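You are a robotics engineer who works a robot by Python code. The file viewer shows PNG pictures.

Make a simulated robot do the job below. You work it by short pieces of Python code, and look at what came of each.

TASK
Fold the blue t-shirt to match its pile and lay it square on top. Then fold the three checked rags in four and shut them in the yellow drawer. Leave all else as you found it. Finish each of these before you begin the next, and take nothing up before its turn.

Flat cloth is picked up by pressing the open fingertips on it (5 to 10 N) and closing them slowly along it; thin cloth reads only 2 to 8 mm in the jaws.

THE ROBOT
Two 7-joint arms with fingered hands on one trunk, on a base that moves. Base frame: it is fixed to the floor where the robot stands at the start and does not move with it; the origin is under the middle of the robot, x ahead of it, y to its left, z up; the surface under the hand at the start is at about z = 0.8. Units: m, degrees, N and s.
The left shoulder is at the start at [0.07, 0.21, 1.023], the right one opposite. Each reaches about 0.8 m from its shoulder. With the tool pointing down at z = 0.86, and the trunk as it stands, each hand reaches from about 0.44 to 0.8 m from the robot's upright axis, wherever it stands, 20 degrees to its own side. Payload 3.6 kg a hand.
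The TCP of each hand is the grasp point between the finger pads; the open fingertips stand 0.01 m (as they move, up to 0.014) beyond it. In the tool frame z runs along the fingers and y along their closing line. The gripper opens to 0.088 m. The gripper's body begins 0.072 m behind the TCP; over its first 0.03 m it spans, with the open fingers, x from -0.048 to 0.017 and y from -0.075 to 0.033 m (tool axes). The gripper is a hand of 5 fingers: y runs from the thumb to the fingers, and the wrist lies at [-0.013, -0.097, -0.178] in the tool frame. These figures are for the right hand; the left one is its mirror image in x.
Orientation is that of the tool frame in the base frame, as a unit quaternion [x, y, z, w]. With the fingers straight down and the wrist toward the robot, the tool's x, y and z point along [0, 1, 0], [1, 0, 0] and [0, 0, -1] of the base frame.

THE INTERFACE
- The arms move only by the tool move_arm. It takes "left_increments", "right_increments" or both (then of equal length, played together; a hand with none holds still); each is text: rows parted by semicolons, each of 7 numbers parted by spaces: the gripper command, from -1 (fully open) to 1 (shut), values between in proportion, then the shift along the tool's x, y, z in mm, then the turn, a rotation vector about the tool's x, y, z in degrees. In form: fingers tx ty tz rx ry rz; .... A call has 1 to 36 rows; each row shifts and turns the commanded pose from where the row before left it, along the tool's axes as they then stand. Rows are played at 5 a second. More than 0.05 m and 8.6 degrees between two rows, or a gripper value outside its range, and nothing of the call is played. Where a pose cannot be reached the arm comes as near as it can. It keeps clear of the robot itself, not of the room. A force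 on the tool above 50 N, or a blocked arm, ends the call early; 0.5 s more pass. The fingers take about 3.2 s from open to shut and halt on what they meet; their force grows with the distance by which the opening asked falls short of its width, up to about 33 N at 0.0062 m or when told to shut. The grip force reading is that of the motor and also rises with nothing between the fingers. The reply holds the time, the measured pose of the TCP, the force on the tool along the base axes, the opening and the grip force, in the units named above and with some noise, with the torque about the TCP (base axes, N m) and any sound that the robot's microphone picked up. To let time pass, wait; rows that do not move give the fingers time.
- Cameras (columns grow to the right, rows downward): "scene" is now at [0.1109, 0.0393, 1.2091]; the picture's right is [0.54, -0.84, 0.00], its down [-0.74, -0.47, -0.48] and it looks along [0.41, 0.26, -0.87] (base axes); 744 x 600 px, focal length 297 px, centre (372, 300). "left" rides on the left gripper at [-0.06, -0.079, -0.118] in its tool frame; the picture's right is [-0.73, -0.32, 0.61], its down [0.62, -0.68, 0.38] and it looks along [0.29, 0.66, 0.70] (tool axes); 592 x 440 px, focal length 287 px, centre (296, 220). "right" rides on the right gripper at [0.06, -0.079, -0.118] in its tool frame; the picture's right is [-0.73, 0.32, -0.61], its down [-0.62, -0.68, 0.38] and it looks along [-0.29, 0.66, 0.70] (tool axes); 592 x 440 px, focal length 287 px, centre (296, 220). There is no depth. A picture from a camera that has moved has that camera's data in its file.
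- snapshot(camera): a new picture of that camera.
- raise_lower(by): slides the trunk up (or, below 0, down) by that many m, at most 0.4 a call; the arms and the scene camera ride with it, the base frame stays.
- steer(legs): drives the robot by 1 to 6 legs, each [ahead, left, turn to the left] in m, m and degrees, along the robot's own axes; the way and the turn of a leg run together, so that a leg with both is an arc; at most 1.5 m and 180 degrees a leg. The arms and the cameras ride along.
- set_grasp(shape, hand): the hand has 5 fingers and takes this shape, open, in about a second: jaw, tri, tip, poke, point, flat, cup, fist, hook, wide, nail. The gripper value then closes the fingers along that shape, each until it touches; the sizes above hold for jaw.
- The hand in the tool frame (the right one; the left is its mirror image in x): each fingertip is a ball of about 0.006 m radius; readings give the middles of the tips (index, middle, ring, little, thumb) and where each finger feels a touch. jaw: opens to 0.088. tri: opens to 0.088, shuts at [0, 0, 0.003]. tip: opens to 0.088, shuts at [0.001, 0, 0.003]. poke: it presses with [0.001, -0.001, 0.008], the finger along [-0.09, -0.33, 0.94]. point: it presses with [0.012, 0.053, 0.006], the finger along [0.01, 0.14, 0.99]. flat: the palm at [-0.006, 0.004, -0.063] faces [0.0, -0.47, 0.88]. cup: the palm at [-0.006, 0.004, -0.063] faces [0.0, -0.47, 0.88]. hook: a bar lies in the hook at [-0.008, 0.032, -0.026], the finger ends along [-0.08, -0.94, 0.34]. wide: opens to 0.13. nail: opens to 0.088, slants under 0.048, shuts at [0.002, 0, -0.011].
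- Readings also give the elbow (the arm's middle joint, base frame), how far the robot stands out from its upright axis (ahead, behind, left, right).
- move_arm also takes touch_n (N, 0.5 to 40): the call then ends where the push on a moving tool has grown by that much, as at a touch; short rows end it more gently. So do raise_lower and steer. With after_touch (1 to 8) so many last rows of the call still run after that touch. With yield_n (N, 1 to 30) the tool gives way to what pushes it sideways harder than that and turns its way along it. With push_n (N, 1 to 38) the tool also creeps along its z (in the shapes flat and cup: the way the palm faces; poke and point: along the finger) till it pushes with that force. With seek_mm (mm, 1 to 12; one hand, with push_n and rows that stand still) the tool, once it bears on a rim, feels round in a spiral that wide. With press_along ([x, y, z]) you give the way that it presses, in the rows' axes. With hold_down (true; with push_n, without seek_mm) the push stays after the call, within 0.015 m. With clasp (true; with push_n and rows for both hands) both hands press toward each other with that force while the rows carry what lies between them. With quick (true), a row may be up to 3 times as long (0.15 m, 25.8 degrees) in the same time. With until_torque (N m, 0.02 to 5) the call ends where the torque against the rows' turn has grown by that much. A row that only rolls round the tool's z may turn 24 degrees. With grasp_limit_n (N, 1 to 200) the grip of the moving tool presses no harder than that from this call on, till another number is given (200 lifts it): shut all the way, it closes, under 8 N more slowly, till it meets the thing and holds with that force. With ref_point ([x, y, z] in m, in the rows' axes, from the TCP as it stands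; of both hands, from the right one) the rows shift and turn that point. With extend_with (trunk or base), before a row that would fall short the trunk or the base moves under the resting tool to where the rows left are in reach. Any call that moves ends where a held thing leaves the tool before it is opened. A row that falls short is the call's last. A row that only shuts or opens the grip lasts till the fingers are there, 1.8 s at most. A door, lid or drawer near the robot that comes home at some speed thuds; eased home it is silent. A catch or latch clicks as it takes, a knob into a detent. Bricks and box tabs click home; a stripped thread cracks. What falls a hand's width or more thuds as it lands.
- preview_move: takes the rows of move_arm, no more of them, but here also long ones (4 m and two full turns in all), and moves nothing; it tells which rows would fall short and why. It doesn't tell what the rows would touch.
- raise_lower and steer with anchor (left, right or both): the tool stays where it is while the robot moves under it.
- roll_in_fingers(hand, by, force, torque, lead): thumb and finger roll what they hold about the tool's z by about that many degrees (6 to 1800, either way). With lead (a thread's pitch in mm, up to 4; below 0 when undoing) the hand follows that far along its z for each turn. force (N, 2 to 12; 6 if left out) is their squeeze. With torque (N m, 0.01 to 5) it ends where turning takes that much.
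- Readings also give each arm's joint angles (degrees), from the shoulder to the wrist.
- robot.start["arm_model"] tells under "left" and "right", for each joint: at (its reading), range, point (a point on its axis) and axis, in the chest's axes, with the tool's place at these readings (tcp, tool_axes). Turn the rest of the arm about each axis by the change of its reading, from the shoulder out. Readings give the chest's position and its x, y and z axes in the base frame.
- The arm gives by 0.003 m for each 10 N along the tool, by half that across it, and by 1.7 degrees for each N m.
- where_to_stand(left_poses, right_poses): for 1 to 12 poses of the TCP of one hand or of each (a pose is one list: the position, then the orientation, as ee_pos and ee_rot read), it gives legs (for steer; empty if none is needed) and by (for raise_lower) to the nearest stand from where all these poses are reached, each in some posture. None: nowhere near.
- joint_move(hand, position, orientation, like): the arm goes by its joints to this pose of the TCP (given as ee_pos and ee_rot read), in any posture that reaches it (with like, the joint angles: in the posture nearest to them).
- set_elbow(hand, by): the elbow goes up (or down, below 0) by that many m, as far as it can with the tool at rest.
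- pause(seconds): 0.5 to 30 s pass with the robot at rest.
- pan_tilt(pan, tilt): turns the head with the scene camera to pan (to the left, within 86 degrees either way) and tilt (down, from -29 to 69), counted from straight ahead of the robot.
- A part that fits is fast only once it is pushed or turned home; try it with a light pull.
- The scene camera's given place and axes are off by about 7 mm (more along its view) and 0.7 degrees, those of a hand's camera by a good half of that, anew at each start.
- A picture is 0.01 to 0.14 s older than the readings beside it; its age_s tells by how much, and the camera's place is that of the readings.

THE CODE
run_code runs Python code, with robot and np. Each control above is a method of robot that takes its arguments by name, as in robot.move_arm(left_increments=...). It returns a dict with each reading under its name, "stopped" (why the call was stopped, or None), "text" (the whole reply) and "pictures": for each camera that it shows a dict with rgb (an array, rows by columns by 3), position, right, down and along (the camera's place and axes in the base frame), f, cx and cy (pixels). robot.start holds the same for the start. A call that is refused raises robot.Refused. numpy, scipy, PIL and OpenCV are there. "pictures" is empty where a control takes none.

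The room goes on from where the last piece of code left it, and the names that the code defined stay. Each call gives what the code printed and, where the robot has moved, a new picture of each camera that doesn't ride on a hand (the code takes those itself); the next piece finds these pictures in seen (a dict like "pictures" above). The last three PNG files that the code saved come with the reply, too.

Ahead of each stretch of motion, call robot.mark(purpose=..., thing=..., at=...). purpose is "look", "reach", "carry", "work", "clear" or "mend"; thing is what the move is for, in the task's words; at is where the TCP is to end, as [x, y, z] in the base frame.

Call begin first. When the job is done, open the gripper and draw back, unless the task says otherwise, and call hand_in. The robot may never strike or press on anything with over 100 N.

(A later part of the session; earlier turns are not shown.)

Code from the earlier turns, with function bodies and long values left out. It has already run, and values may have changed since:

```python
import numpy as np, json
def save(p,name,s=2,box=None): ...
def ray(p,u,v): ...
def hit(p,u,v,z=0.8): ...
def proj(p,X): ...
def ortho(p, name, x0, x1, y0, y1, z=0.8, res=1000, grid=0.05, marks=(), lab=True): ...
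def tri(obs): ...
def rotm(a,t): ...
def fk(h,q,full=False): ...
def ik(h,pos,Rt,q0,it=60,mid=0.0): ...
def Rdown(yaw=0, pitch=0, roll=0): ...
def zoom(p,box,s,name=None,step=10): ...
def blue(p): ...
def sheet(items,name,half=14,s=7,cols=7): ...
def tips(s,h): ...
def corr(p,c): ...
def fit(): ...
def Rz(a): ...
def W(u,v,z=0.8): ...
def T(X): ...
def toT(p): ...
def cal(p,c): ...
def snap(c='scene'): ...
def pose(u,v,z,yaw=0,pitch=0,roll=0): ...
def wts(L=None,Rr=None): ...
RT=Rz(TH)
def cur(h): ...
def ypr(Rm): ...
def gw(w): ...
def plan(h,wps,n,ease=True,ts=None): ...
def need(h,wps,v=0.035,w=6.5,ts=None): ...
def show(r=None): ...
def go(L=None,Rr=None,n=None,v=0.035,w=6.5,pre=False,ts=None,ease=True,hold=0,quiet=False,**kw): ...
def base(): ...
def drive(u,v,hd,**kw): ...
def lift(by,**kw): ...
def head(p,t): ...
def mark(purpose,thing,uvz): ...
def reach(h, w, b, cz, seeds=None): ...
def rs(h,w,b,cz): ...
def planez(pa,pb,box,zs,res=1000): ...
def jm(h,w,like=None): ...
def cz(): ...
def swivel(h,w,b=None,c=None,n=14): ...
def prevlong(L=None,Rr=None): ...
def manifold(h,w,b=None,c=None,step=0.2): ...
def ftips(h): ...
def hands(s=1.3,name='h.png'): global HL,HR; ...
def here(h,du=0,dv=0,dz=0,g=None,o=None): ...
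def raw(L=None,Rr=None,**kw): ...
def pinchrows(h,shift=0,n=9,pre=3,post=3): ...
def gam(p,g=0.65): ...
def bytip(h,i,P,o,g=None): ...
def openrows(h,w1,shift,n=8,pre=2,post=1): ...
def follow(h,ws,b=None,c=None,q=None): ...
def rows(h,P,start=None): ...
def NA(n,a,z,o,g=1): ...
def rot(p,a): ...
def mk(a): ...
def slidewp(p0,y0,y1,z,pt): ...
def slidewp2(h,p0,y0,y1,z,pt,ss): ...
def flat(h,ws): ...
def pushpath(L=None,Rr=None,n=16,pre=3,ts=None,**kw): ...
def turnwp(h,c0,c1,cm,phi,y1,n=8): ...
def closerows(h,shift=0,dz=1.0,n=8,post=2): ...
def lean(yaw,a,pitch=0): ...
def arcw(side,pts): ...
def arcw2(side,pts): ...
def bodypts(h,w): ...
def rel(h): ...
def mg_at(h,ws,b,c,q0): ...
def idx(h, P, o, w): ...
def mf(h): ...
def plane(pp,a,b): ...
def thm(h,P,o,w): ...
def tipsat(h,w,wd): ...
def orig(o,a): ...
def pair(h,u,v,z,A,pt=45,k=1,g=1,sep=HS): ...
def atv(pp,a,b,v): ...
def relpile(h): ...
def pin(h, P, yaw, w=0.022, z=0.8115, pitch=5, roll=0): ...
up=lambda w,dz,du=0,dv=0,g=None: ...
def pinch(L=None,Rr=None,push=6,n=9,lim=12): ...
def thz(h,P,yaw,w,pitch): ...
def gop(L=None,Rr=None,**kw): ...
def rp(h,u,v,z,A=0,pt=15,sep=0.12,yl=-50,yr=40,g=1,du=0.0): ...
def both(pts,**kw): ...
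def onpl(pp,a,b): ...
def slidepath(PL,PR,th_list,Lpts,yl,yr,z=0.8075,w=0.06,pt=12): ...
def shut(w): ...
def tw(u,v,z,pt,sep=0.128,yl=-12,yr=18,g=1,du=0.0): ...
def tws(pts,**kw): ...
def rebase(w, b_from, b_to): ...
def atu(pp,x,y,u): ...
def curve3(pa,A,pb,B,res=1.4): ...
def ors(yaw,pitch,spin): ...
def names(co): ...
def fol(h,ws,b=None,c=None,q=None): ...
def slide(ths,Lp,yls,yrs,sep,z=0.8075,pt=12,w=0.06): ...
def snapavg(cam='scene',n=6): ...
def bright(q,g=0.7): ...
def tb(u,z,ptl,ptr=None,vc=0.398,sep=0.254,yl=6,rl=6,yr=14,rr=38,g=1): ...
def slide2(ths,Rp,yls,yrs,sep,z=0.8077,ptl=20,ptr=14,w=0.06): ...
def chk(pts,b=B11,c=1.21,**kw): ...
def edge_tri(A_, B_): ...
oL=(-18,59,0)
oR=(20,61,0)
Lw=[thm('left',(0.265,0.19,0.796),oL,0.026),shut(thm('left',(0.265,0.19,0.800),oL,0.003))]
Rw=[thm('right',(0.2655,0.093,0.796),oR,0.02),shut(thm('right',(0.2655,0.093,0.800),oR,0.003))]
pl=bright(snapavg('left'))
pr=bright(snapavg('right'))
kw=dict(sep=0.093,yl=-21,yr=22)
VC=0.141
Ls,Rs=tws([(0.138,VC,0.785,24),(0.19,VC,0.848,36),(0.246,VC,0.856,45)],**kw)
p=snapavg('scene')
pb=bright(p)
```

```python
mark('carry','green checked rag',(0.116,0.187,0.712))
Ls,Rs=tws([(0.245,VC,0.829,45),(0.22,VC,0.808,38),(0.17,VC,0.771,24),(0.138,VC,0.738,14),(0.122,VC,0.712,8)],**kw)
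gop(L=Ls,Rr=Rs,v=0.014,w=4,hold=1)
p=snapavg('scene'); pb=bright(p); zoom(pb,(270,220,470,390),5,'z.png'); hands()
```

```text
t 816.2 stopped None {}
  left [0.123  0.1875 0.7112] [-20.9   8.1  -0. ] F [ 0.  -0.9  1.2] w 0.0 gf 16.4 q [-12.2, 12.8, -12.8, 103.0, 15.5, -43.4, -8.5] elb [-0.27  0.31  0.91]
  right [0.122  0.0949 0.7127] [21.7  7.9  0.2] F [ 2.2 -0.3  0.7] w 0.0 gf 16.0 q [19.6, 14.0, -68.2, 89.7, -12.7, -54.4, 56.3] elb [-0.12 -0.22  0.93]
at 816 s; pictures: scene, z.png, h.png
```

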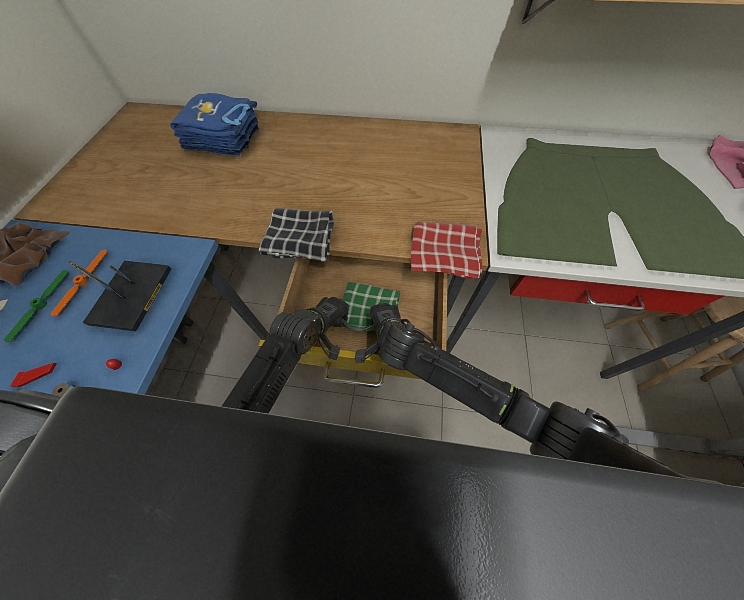

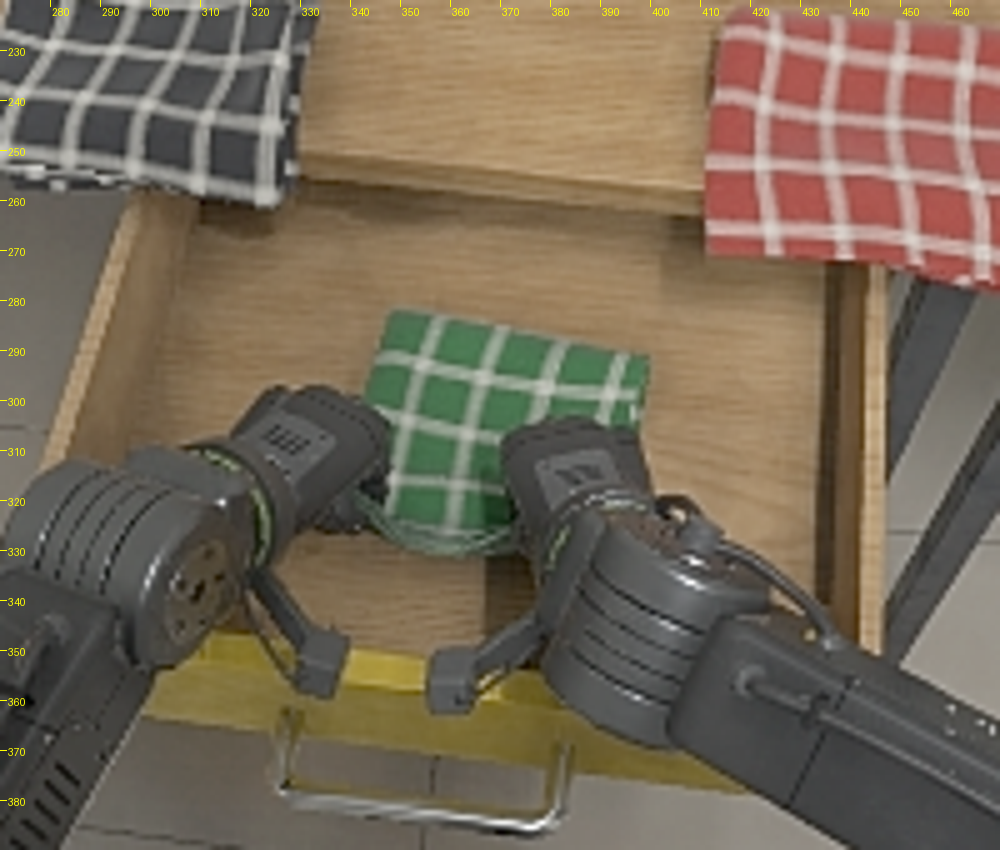

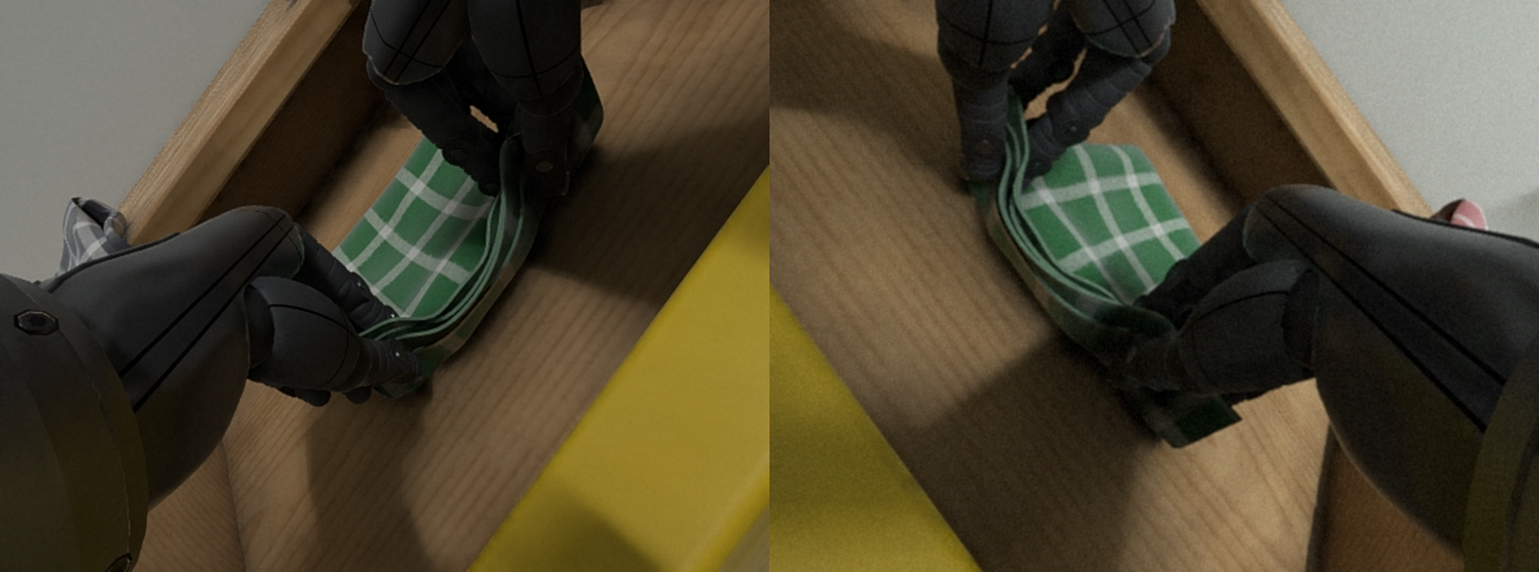

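```python
print([np.round(hit(pb,*q,0.695),3).tolist() for q in [(348,282),(399.5,291)]])
pl=snapavg('left'); pr=snapavg('right')
import cv2
# floor height: plane that best matches the wood grain in both hand cameras
def patch(p,z,u0=0.045,u1=0.10,v0=0.115,v1=0.20):
    U,V=np.meshgrid(np.arange(u0,u1,0.0005),np.arange(v0,v1,0.0005))
    X=np.stack([U.ravel(),V.ravel(),np.full(U.size,z)],1)
    Xb=(RT@X.T).T-np.array(p['position']); d=Xb@np.array(p['along'])
    x=p['cx']+p['f']*(Xb@np.array(p['right']))/d; y=p['cy']+p['f']*(Xb@np.array(p['down']))/d
    g=np.log(np.asarray(p['rgb'],np.float32).mean(2)+5)
    return cv2.remap(g,x.reshape(U.shape).astype(np.float32),y.reshape(U.shape).astype(np.float32),cv2.INTER_LINEAR)
for z in np.arange(0.668,0.70,0.003):
    a,b=patch(pl,z,0.075,0.11,0.09,0.19),patch(pr,z,0.075,0.11,0.09,0.19)
    a=cv2.GaussianBlur(a,(0,0),1.5)-cv2.GaussianBlur(a,(0,0),10); b=cv2.GaussianBlur(b,(0,0),1.5)-cv2.GaussianBlur(b,(0,0),10)
    print(round(z,3),round(float(np.corrcoef(a.ravel(),b.ravel())[0,1]),2),end=' | ')
print(); print(ftips('left').round(3),ftips('right').round(3))
```

```text
[[0.253, 0.197, 0.695], [0.243, 0.051, 0.695]]
0.668 0.0 | 0.671 0.01 | 0.674 0.01 | 0.677 0.02 | 0.68 0.03 | 0.683 0.04 | 0.686 0.04 | 0.689 0.04 | 0.692 0.03 | 0.695 0.02 | 0.698 0.0 | 
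[[0.127 0.182 0.708]
 [0.131 0.194 0.707]
 [0.127 0.21  0.712]
 [0.134 0.221 0.722]
 [0.117 0.188 0.707]] [[0.125 0.103 0.709]
 [0.131 0.088 0.71 ]
 [0.13  0.073 0.713]
 [0.135 0.061 0.722]
 [0.115 0.093 0.707]]
at 816 s; pictures: none, as the robot has not moved
```

```python
mark('carry','green checked rag',(0.228,0.187,0.703))
Ls,Rs=tws([(0.124,VC,0.703,10),(0.16,VC,0.7025,17),(0.205,VC,0.703,26)],**kw)
gop(L=Ls,Rr=Rs,v=0.010,w=3,hold=1)
p=snapavg('scene'); pb=bright(p); zoom(pb,(270,220,470,390),5,'z.png'); hands()
```

```text
t 819.8 stopped None {}
  left [0.2045 0.1882 0.7032] [-21.2  25.9   0.3] F [-0.5  0.1  1.8] w 0.0 gf 16.6 q [-1.5, 17.4, -20.0, 83.9, 28.4, -14.2, -13.7] elb [-0.21  0.33  0.92]
  right [0.2046 0.0946 0.7035] [22.4 26.  -0.4] F [ 1.2 -2.1  3.8] w 0.0 gf 15.9 q [19.3, 8.8, -61.2, 71.1, -41.6, -30.9, 74.8] elb [-0.12 -0.19  0.93]
at 820 s; pictures: scene, z.png, h.png
```

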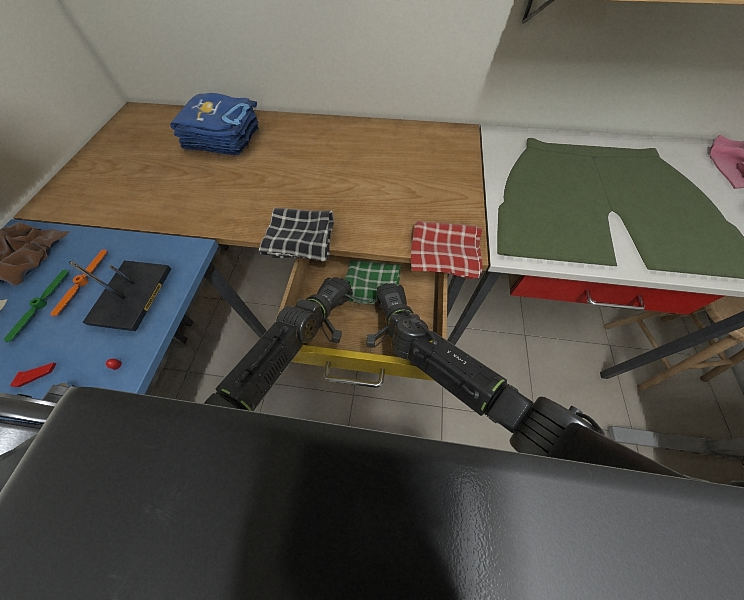

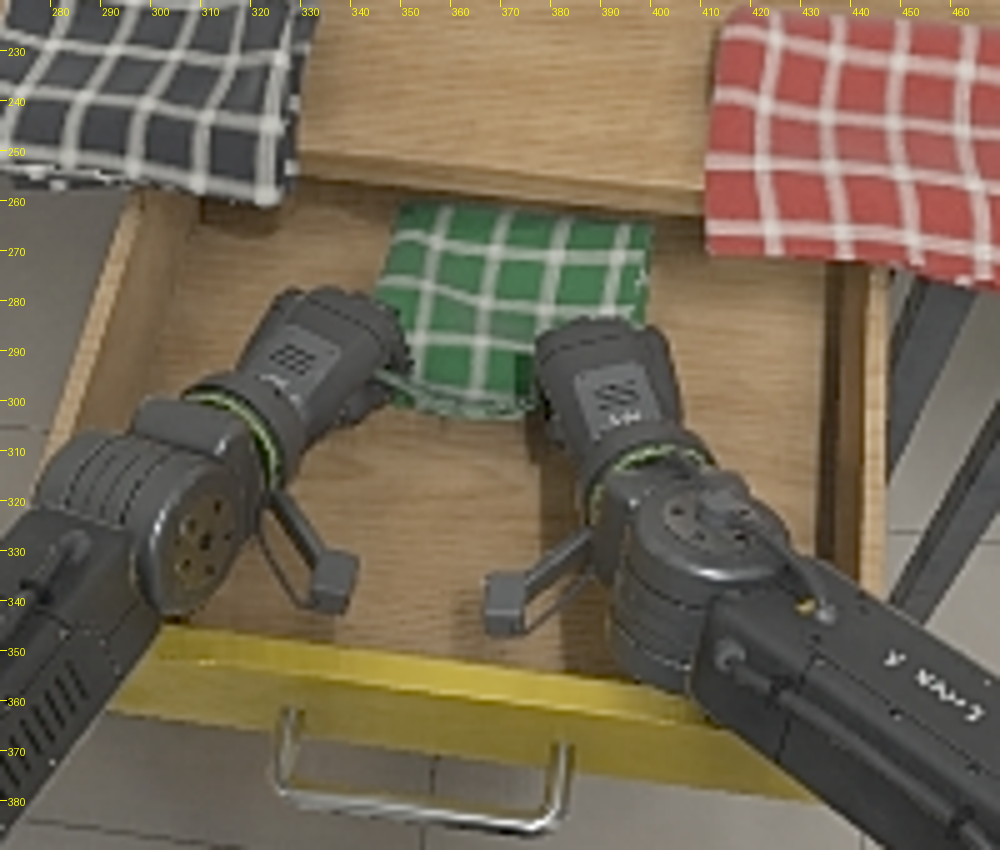

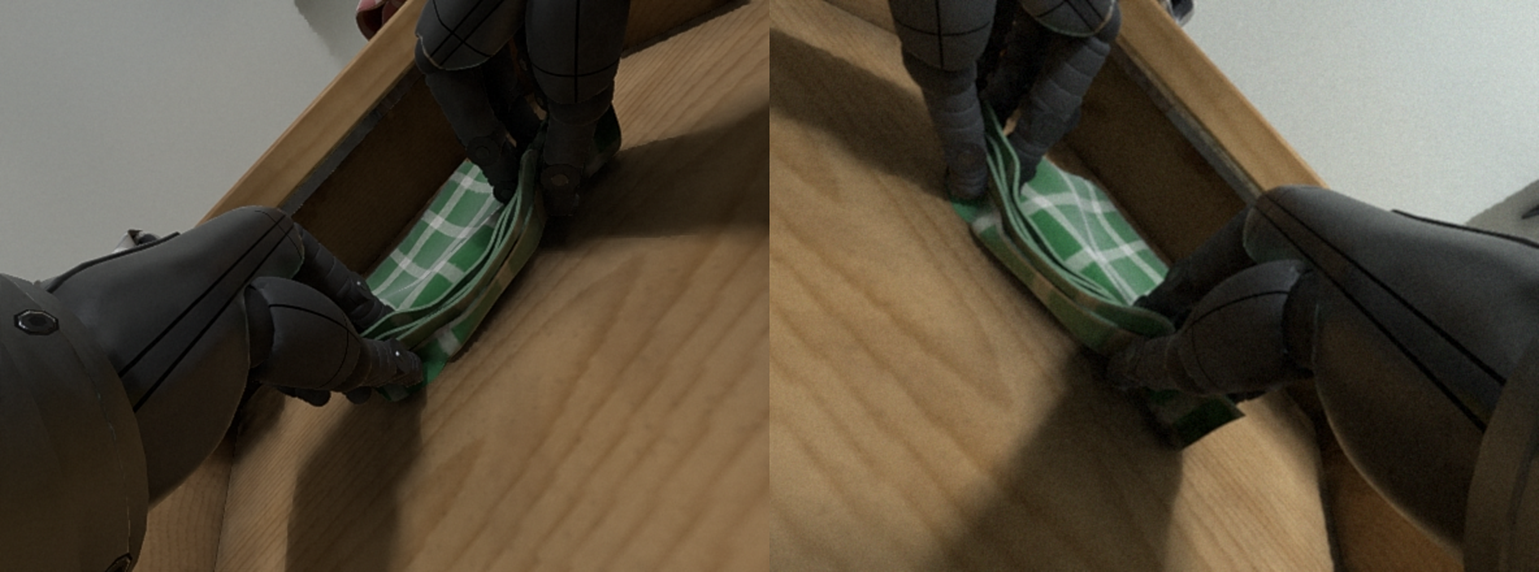

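```python
Ls,Rs=tws([(0.241,VC,0.7045,32)],**kw)
gop(L=Ls,Rr=Rs,v=0.010,w=3,quiet=True); show()
mark('clear','green checked rag',(0.19,0.2,0.73))
Ls=[thm('left',(0.231,0.191,0.700),(-21,33,0),0.012),thm('left',(0.214,0.197,0.700),(-20,33,0),0.028),thm('left',(0.178,0.208,0.706),(-19,31,0),0.042)]
Rs=[thm('right',(0.231,0.091,0.700),(22,33,0),0.012),thm('right',(0.214,0.085,0.700),(21,33,0),0.028),thm('right',(0.178,0.072,0.706),(20,31,0),0.042)]
print(bodypts('left',Ls[-1]))
gop(L=Ls,Rr=Rs,n=12,ts=[0.3,0.62,1.0],ease=False)
p=snapavg('scene'); pb=bright(p); zoom(pb,(270,220,470,390),5,'z.png'); hands()
```

```text
t 821.3 stopped None {}
  left [0.2407 0.1873 0.704 ] [-20.9  32.1  -0.1] F [-0.3  0.5  1.6] w 0.0 gf 16.1 q [6.3, 20.5, -28.5, 73.9, 34.6, -1.9, -12.5] elb [-0.17  0.35  0.92]
  right [0.2408 0.0945 0.7051] [22.  31.8  0.4] F [ 1.4 -1.8  2.4] w 0.0 gf 16.0 q [19.9, 4.1, -54.4, 60.9, -61.8, -22.0, 89.8] elb [-0.11 -0.17  0.93]
{'cam': [0.058, 0.186, 0.783], 'wrist': [0.038, 0.27, 0.825], 'b0': [0.112, 0.281, 0.757], 'b1': [0.2, 0.251, 0.812], 'b2': [0.091, 0.22, 0.757], 'b3': [0.178, 0.19, 0.812], 'thumb_open': [0.175, 0.209, 0.706], 'index': [0.215, 0.19, 0.73], 'little': [0.221, 0.231, 0.743]}
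t 824.2 stopped None {}
  left [0.1993 0.2012 0.7226] [-18.9  31.3  -0.2] F [0.4 0.4 1.1] w 0.0414 gf 0.0 q [-5.3, 18.8, -18.0, 87.9, 29.9, -9.2, -14.0] elb [-0.23  0.34  0.92]
  right [0.1988 0.0799 0.7221] [19.9 31.1  0.1] F [ 2.4 -2.6  1.2] w 0.0405 gf 0.0 q [14.1, 10.9, -57.0, 77.3, -51.5, -31.1, 79.6] elb [-0.14 -0.2   0.92]
at 824 s; pictures: scene, z.png, h.png
```

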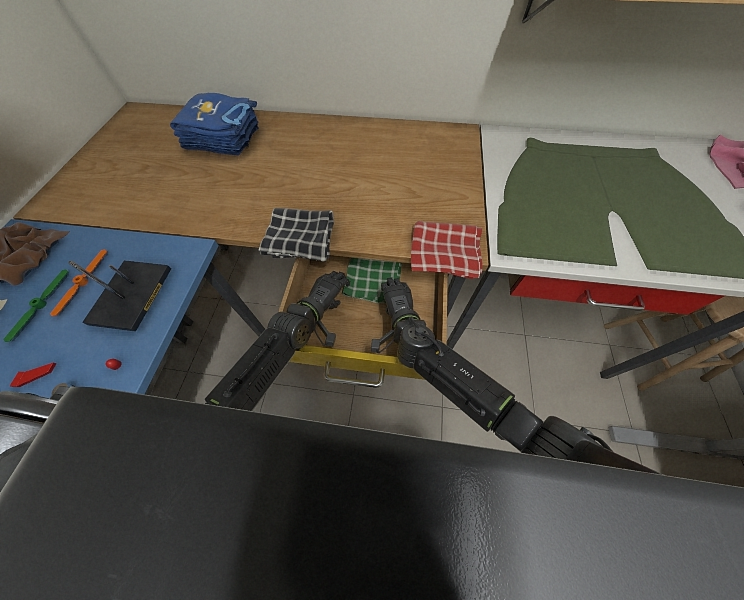

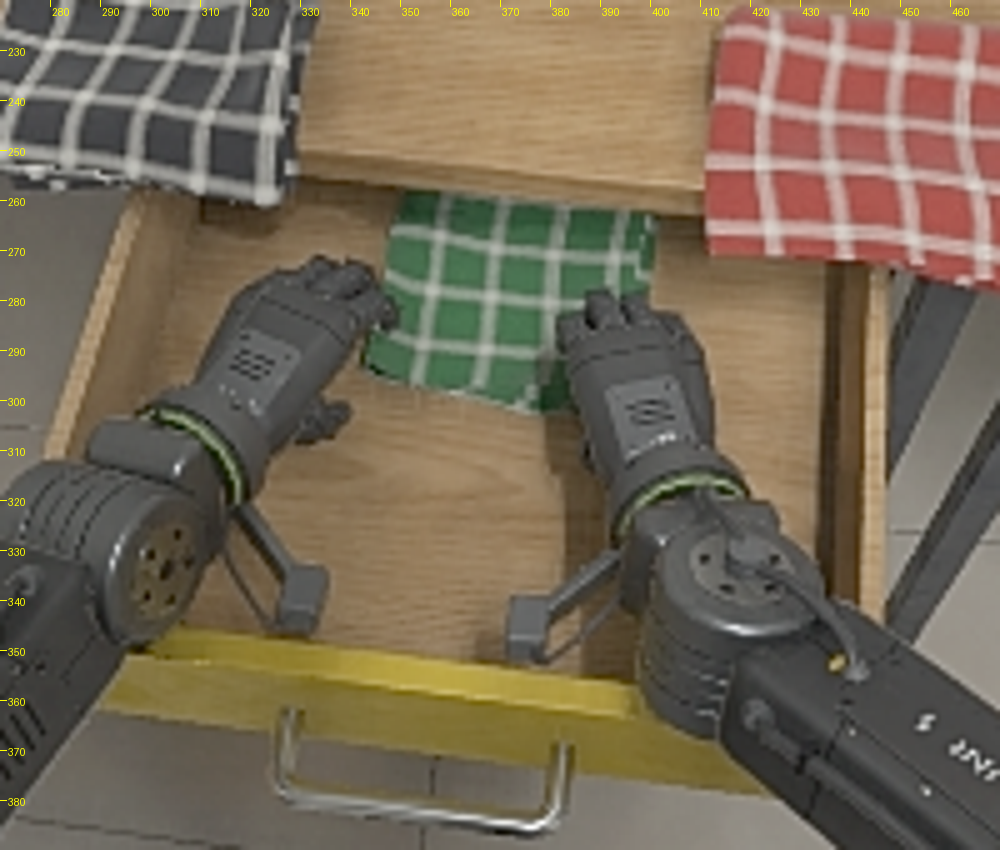

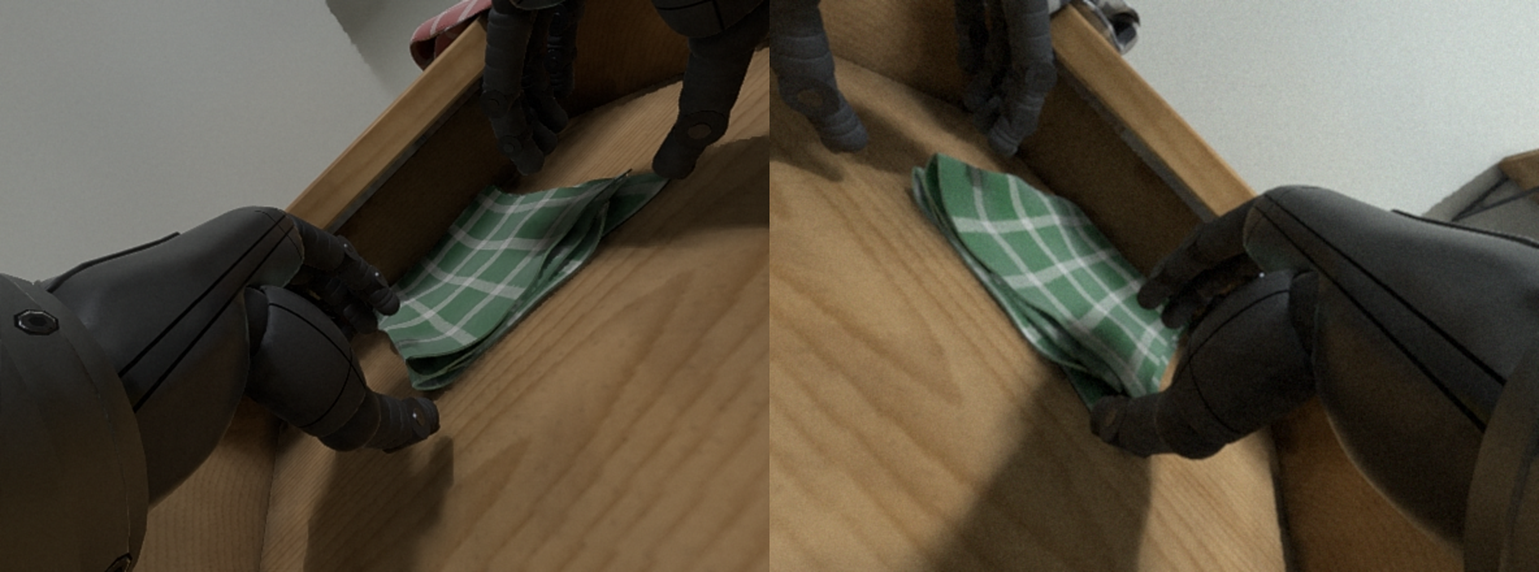

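```python
oL=(-16,53,0); oR=(18,62,0)
Lw=[(0.19,0.185,0.775,-18,37,0,gw(0.048)),(0.20,0.10,0.815,-17,48,0,gw(0.054)),thm('left',(0.218,0.026,0.773),oL,0.056)]
Rw=[(0.187,0.062,0.78,19,38,0,gw(0.048)),(0.198,-0.03,0.83,18,52,0,gw(0.054)),(0.215,-0.095,0.815,18,60,0,gw(0.054)),thm('right',(0.218,-0.108,0.768),oR,0.054)]
fol('left',Lw); fol('right',Rw)
print(bodypts('left',Lw[-1])); print(bodypts('right',Rw[-1]))
mark('reach','red checked rag',Lw[-1][:3])
gop(L=Lw,Rr=Rw,v=0.022)
pl=bright(snapavg('left')); pr=bright(snapavg('right'))
zoom(pl,(260,100,590,360),3.6,'zl.png'); zoom(pr,(20,100,350,360),3.6,'zr.png')
```

```text
left [0.19, 0.185, 0.775, -18.0, 37.0, 0.0] [-10  16 -14  98  24 -11 -12] err 0.000 mg 38 elb [-0.26  0.33  0.91] wr [0.02 0.25 0.86] pin 0.43
   left [0.2, 0.1, 0.815, -17.0, 48.0, 0.0] [-10   2 -16  98  14  -2 -15] err 0.000 mg 24 elb [-0.26  0.25  0.91] wr [0.02 0.17 0.86] pin 0.51
   left [0.235, 0.021, 0.802, -16.0, 53.0, 0.0] [ -1  -8 -21  79  24  11 -31] err 0.000 mg 14 elb [-0.21  0.2   0.91] wr [0.05 0.09 0.83] pin 0.55
right [0.187, 0.062, 0.78, 19.0, 38.0, 0.0] [ 10  16 -54  91 -54 -34  78] err 0.000 mg 39 elb [-0.17 -0.23  0.92] wr [ 0.02 -0.01  0.86]
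   right [0.198, -0.03, 0.83, 18.0, 52.0, 0.0] [  2  27 -44  99 -83 -26 106] err 0.000 mg 44 elb [-0.2  -0.29  0.93] wr [ 0.01 -0.1   0.86]
   right [0.215, -0.095, 0.815, 18.0, 60.0, 0.0] [ 18  40 -66  88 -97 -46 140] err 0.000 mg 32 elb [-0.15 -0.35  0.97] wr [ 0.03 -0.17  0.82]
   right [0.23, -0.104, 0.799, 18.0, 62.0, 0.0] [ 24  38 -74  79 -99 -52 147] err 0.000 mg 24 elb [-0.12 -0.34  0.98] wr [ 0.04 -0.18  0.8 ]
{'cam': [0.083, 0.002, 0.81], 'wrist': [0.046, 0.089, 0.832], 'b0': [0.14, 0.098, 0.793], 'b1': [0.203, 0.08, 0.88], 'b2': [0.122, 0.036, 0.793], 'b3': [0.185, 0.018, 0.88], 'thumb_open': [0.219, 0.026, 0.778], 'index': [0.248, 0.012, 0.816], 'little': [0.248, 0.055, 0.825]}
{'cam': [0.077, -0.091, 0.784], 'wrist': [0.042, -0.179, 0.797], 'b0': [0.14, -0.184, 0.772], 'b1': [0.188, -0.168, 0.868], 'b2': [0.12, -0.122, 0.772], 'b3': [0.168, -0.106, 0.868], 'thumb_open': [0.218, -0.108, 0.772], 'index': [0.24, -0.096, 0.815], 'little': [0.24, -0.139, 0.822]}
t 828.8 stopped None {}
  left [0.2352 0.0195 0.801 ] [-16.5  53.    0.6] F [0.  1.1 2.5] w 0.0543 gf 0.0 q [-1.5, -7.1, -22.2, 79.3, 31.0, 12.0, -38.0] elb [-0.21  0.2   0.91]
  right [ 0.2301 -0.1052  0.7992] [17.9 62.2 -0.3] F [ 2.6 -2.6  1.9] w 0.0534 gf 0.1 q [12.5, 34.7, -55.5, 80.1, -112.7, -43.1, 150.2] elb [-0.16 -0.32  0.96]
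at 829 s; pictures: scene, zl.png, zr.png
```

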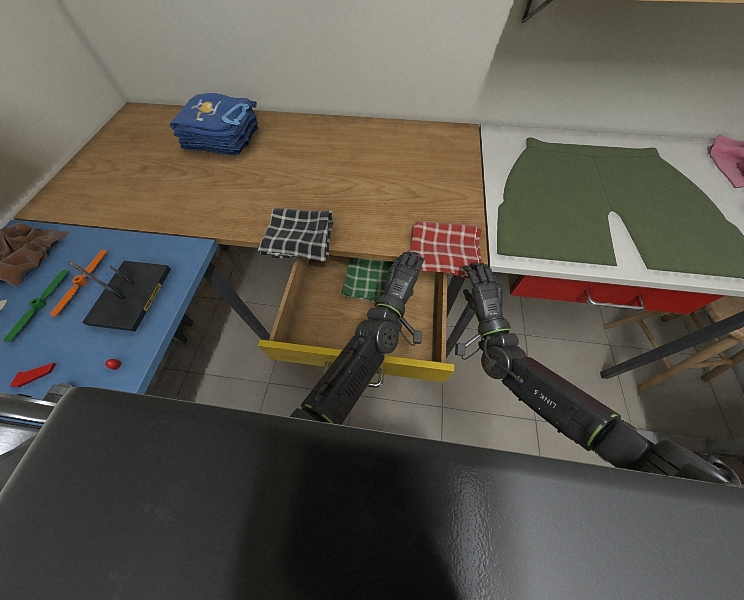

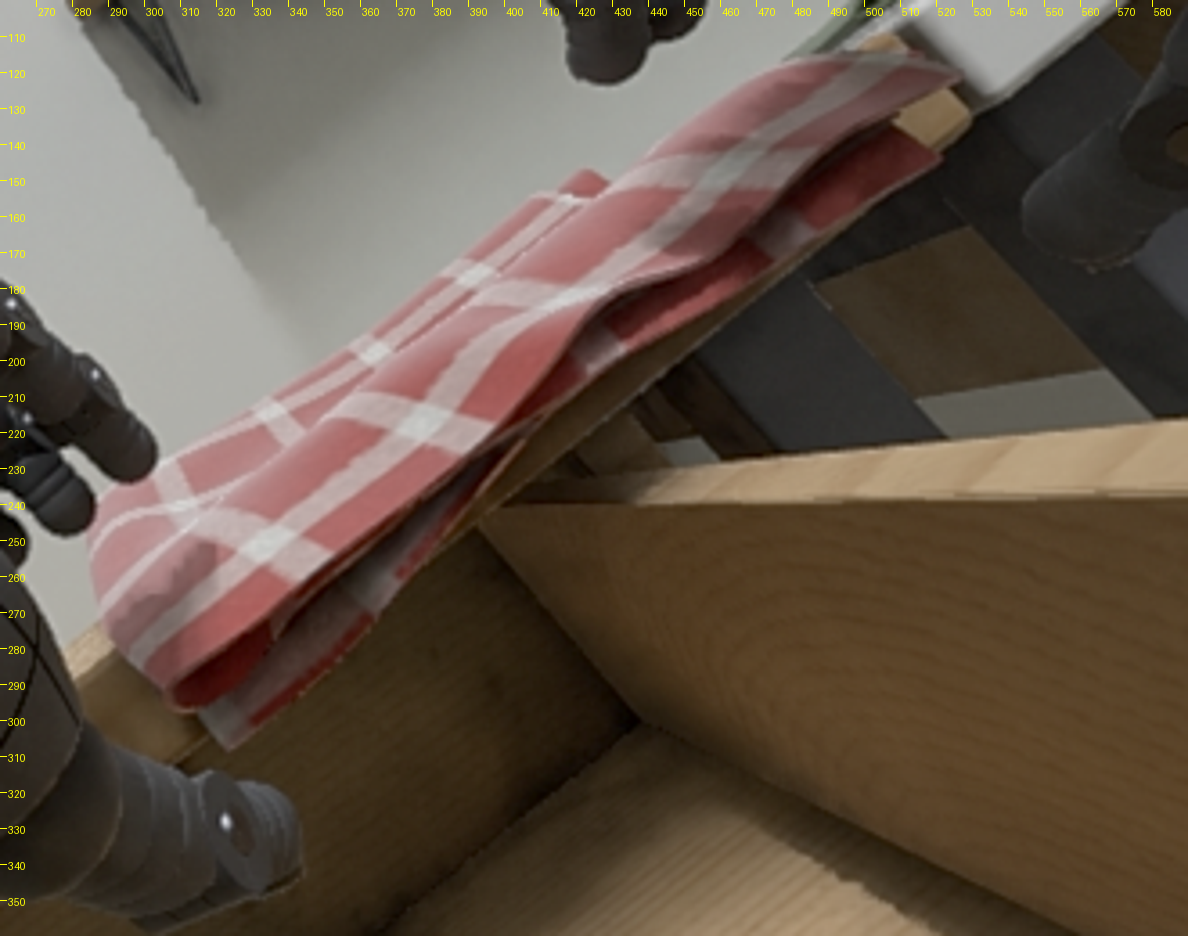

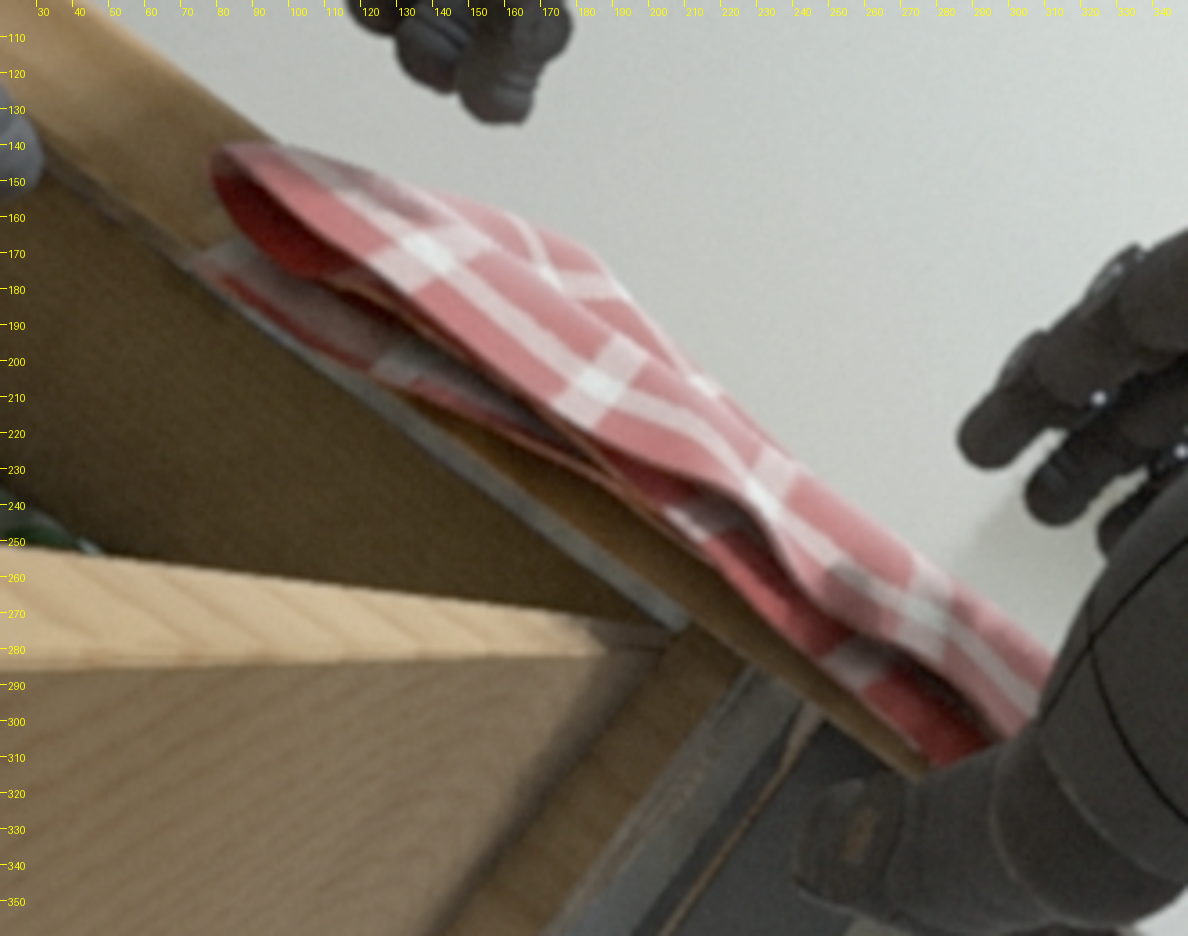

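```python
print('bottom left',tri([(pl,324,308),(pr,72,173)]))
print('bottom stripe',tri([(pl,368,266),(pr,129,207)]))
print('2nd stripe',tri([(pl,428,200),(pr,210,246)]))
print('3rd stripe',tri([(pl,481,170),(pr,254,288)]))
print('loop',tri([(pl,308,295),(pr,79,149)]))
print('right corner',[np.round(atu(pl,521,143,u),3).tolist() for u in (0.245,0.255)], 'top',[np.round(atu(pl,527,121,u),3).tolist() for u in (0.245,0.255)])
```

```text
bottom left (array([0.2546244 , 0.02573261, 0.7736956 ]), [array([1.8, 3.8]), array([ 4.3, -2.1])])
bottom stripe (array([ 0.2566842 , -0.01097412,  0.77685805]), [array([1.7, 3.3]), array([ 3.4, -2.1])])
2nd stripe (array([ 0.253205  , -0.06312339,  0.78598433]), [array([1.6, 2.9]), array([ 2.7, -2.1])])
3rd stripe (array([ 0.25357496, -0.09830266,  0.78097832]), [array([1.1, 2. ]), array([ 1.8, -1.5])])
loop (array([0.24633169, 0.02725364, 0.78665868]), [array([1.7, 3.7]), array([ 4.1, -2.1])])
right corner [[0.245, -0.12, 0.781], [0.255, -0.127, 0.78]] top [[0.245, -0.131, 0.789], [0.255, -0.139, 0.788]]
at 829 s; pictures: none, as the robot has not moved
```

```python
oL=(-16,58,0); oR=(18,64,0)
Lw=[thm('left',(0.25,0.016,0.759),oL,0.06),thm('left',(0.2675,0.011,0.761),oL,0.06),thm('left',(0.2625,0.011,0.776),oL,0.052),thm('left',(0.2645,0.011,0.790),oL,0.042)]
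Rw=[thm('right',(0.25,-0.107,0.764),oR,0.052),thm('right',(0.2665,-0.104,0.766),oR,0.05),thm('right',(0.264,-0.104,0.778),oR,0.044),thm('right',(0.2655,-0.104,0.790),oR,0.036)]
fol('left',Lw); fol('right',Rw)
gop(L=Lw,Rr=Rw,n=15,ts=[0.3,0.52,0.76,1.0])
pl=bright(snapavg('left')); pr=bright(snapavg('right'))
zoom(pl,(260,100,590,360),3.6,'zl.png'); zoom(pr,(20,100,350,360),3.6,'zr.png')
```

```text
left [0.266, 0.011, 0.791, -16.0, 58.0, 0.0] [ 12  -1 -37  63  49  29 -39] err 0.000 mg 22 elb [-0.15  0.23  0.92] wr [0.08 0.08 0.8 ] pin 0.50
   left [0.283, 0.006, 0.793, -16.0, 58.0, 0.0] [ 18   1 -45  58  60  33 -43] err 0.000 mg 24 elb [-0.12  0.24  0.93] wr [0.09 0.07 0.81] pin 0.48
   left [0.276, 0.007, 0.805, -16.0, 58.0, 0.0] [ 18   4 -48  64  69  33 -50] err 0.000 mg 26 elb [-0.12  0.25  0.92] wr [0.09 0.07 0.82] pin 0.47
   left [0.276, 0.008, 0.815, -16.0, 58.0, 0.0] [ 18   5 -50  67  74  33 -54] err 0.000 mg 28 elb [-0.12  0.26  0.93] wr [0.08 0.08 0.83] pin 0.46
right [0.261, -0.103, 0.794, 18.0, 64.0, 0.0] [  29   34  -78   69 -100  -55  154] err 0.000 mg 18 elb [-0.1  -0.32  0.98] wr [ 0.07 -0.18  0.79]
   right [0.277, -0.101, 0.795, 18.0, 64.0, 0.0] [ 32  32 -80  66 -99 -55 155] err 0.000 mg 16 elb [-0.08 -0.31  0.98] wr [ 0.09 -0.18  0.79]
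   right [0.273, -0.101, 0.805, 18.0, 64.0, 0.0] [ 31  34 -79  70 -98 -54 153] err 0.000 mg 18 elb [-0.09 -0.32  0.98] wr [ 0.08 -0.18  0.8 ]
   right [0.273, -0.102, 0.813, 18.0, 64.0, 0.0] [ 31  35 -78  72 -98 -52 152] err 0.000 mg 20 elb [-0.09 -0.32  0.99] wr [ 0.08 -0.18  0.8 ]
t 832.7 stopped None {}
  left [0.2763 0.0086 0.814 ] [-15.5  57.9  -0.5] F [-0.   1.4  2.3] w 0.0417 gf 0.1 q [10.4, -1.9, -33.5, 68.4, 49.7, 23.5, -44.3] elb [-0.15  0.23  0.92]
  right [ 0.273  -0.1009  0.8127] [17.9 63.8  0.5] F [ 2.7 -2.8  0.9] w 0.036 gf 0.0 q [19.3, 31.7, -57.0, 73.2, -114.5, -42.1, 155.4] elb [-0.13 -0.31  0.96]
at 833 s; pictures: scene, zl.png, zr.png
```

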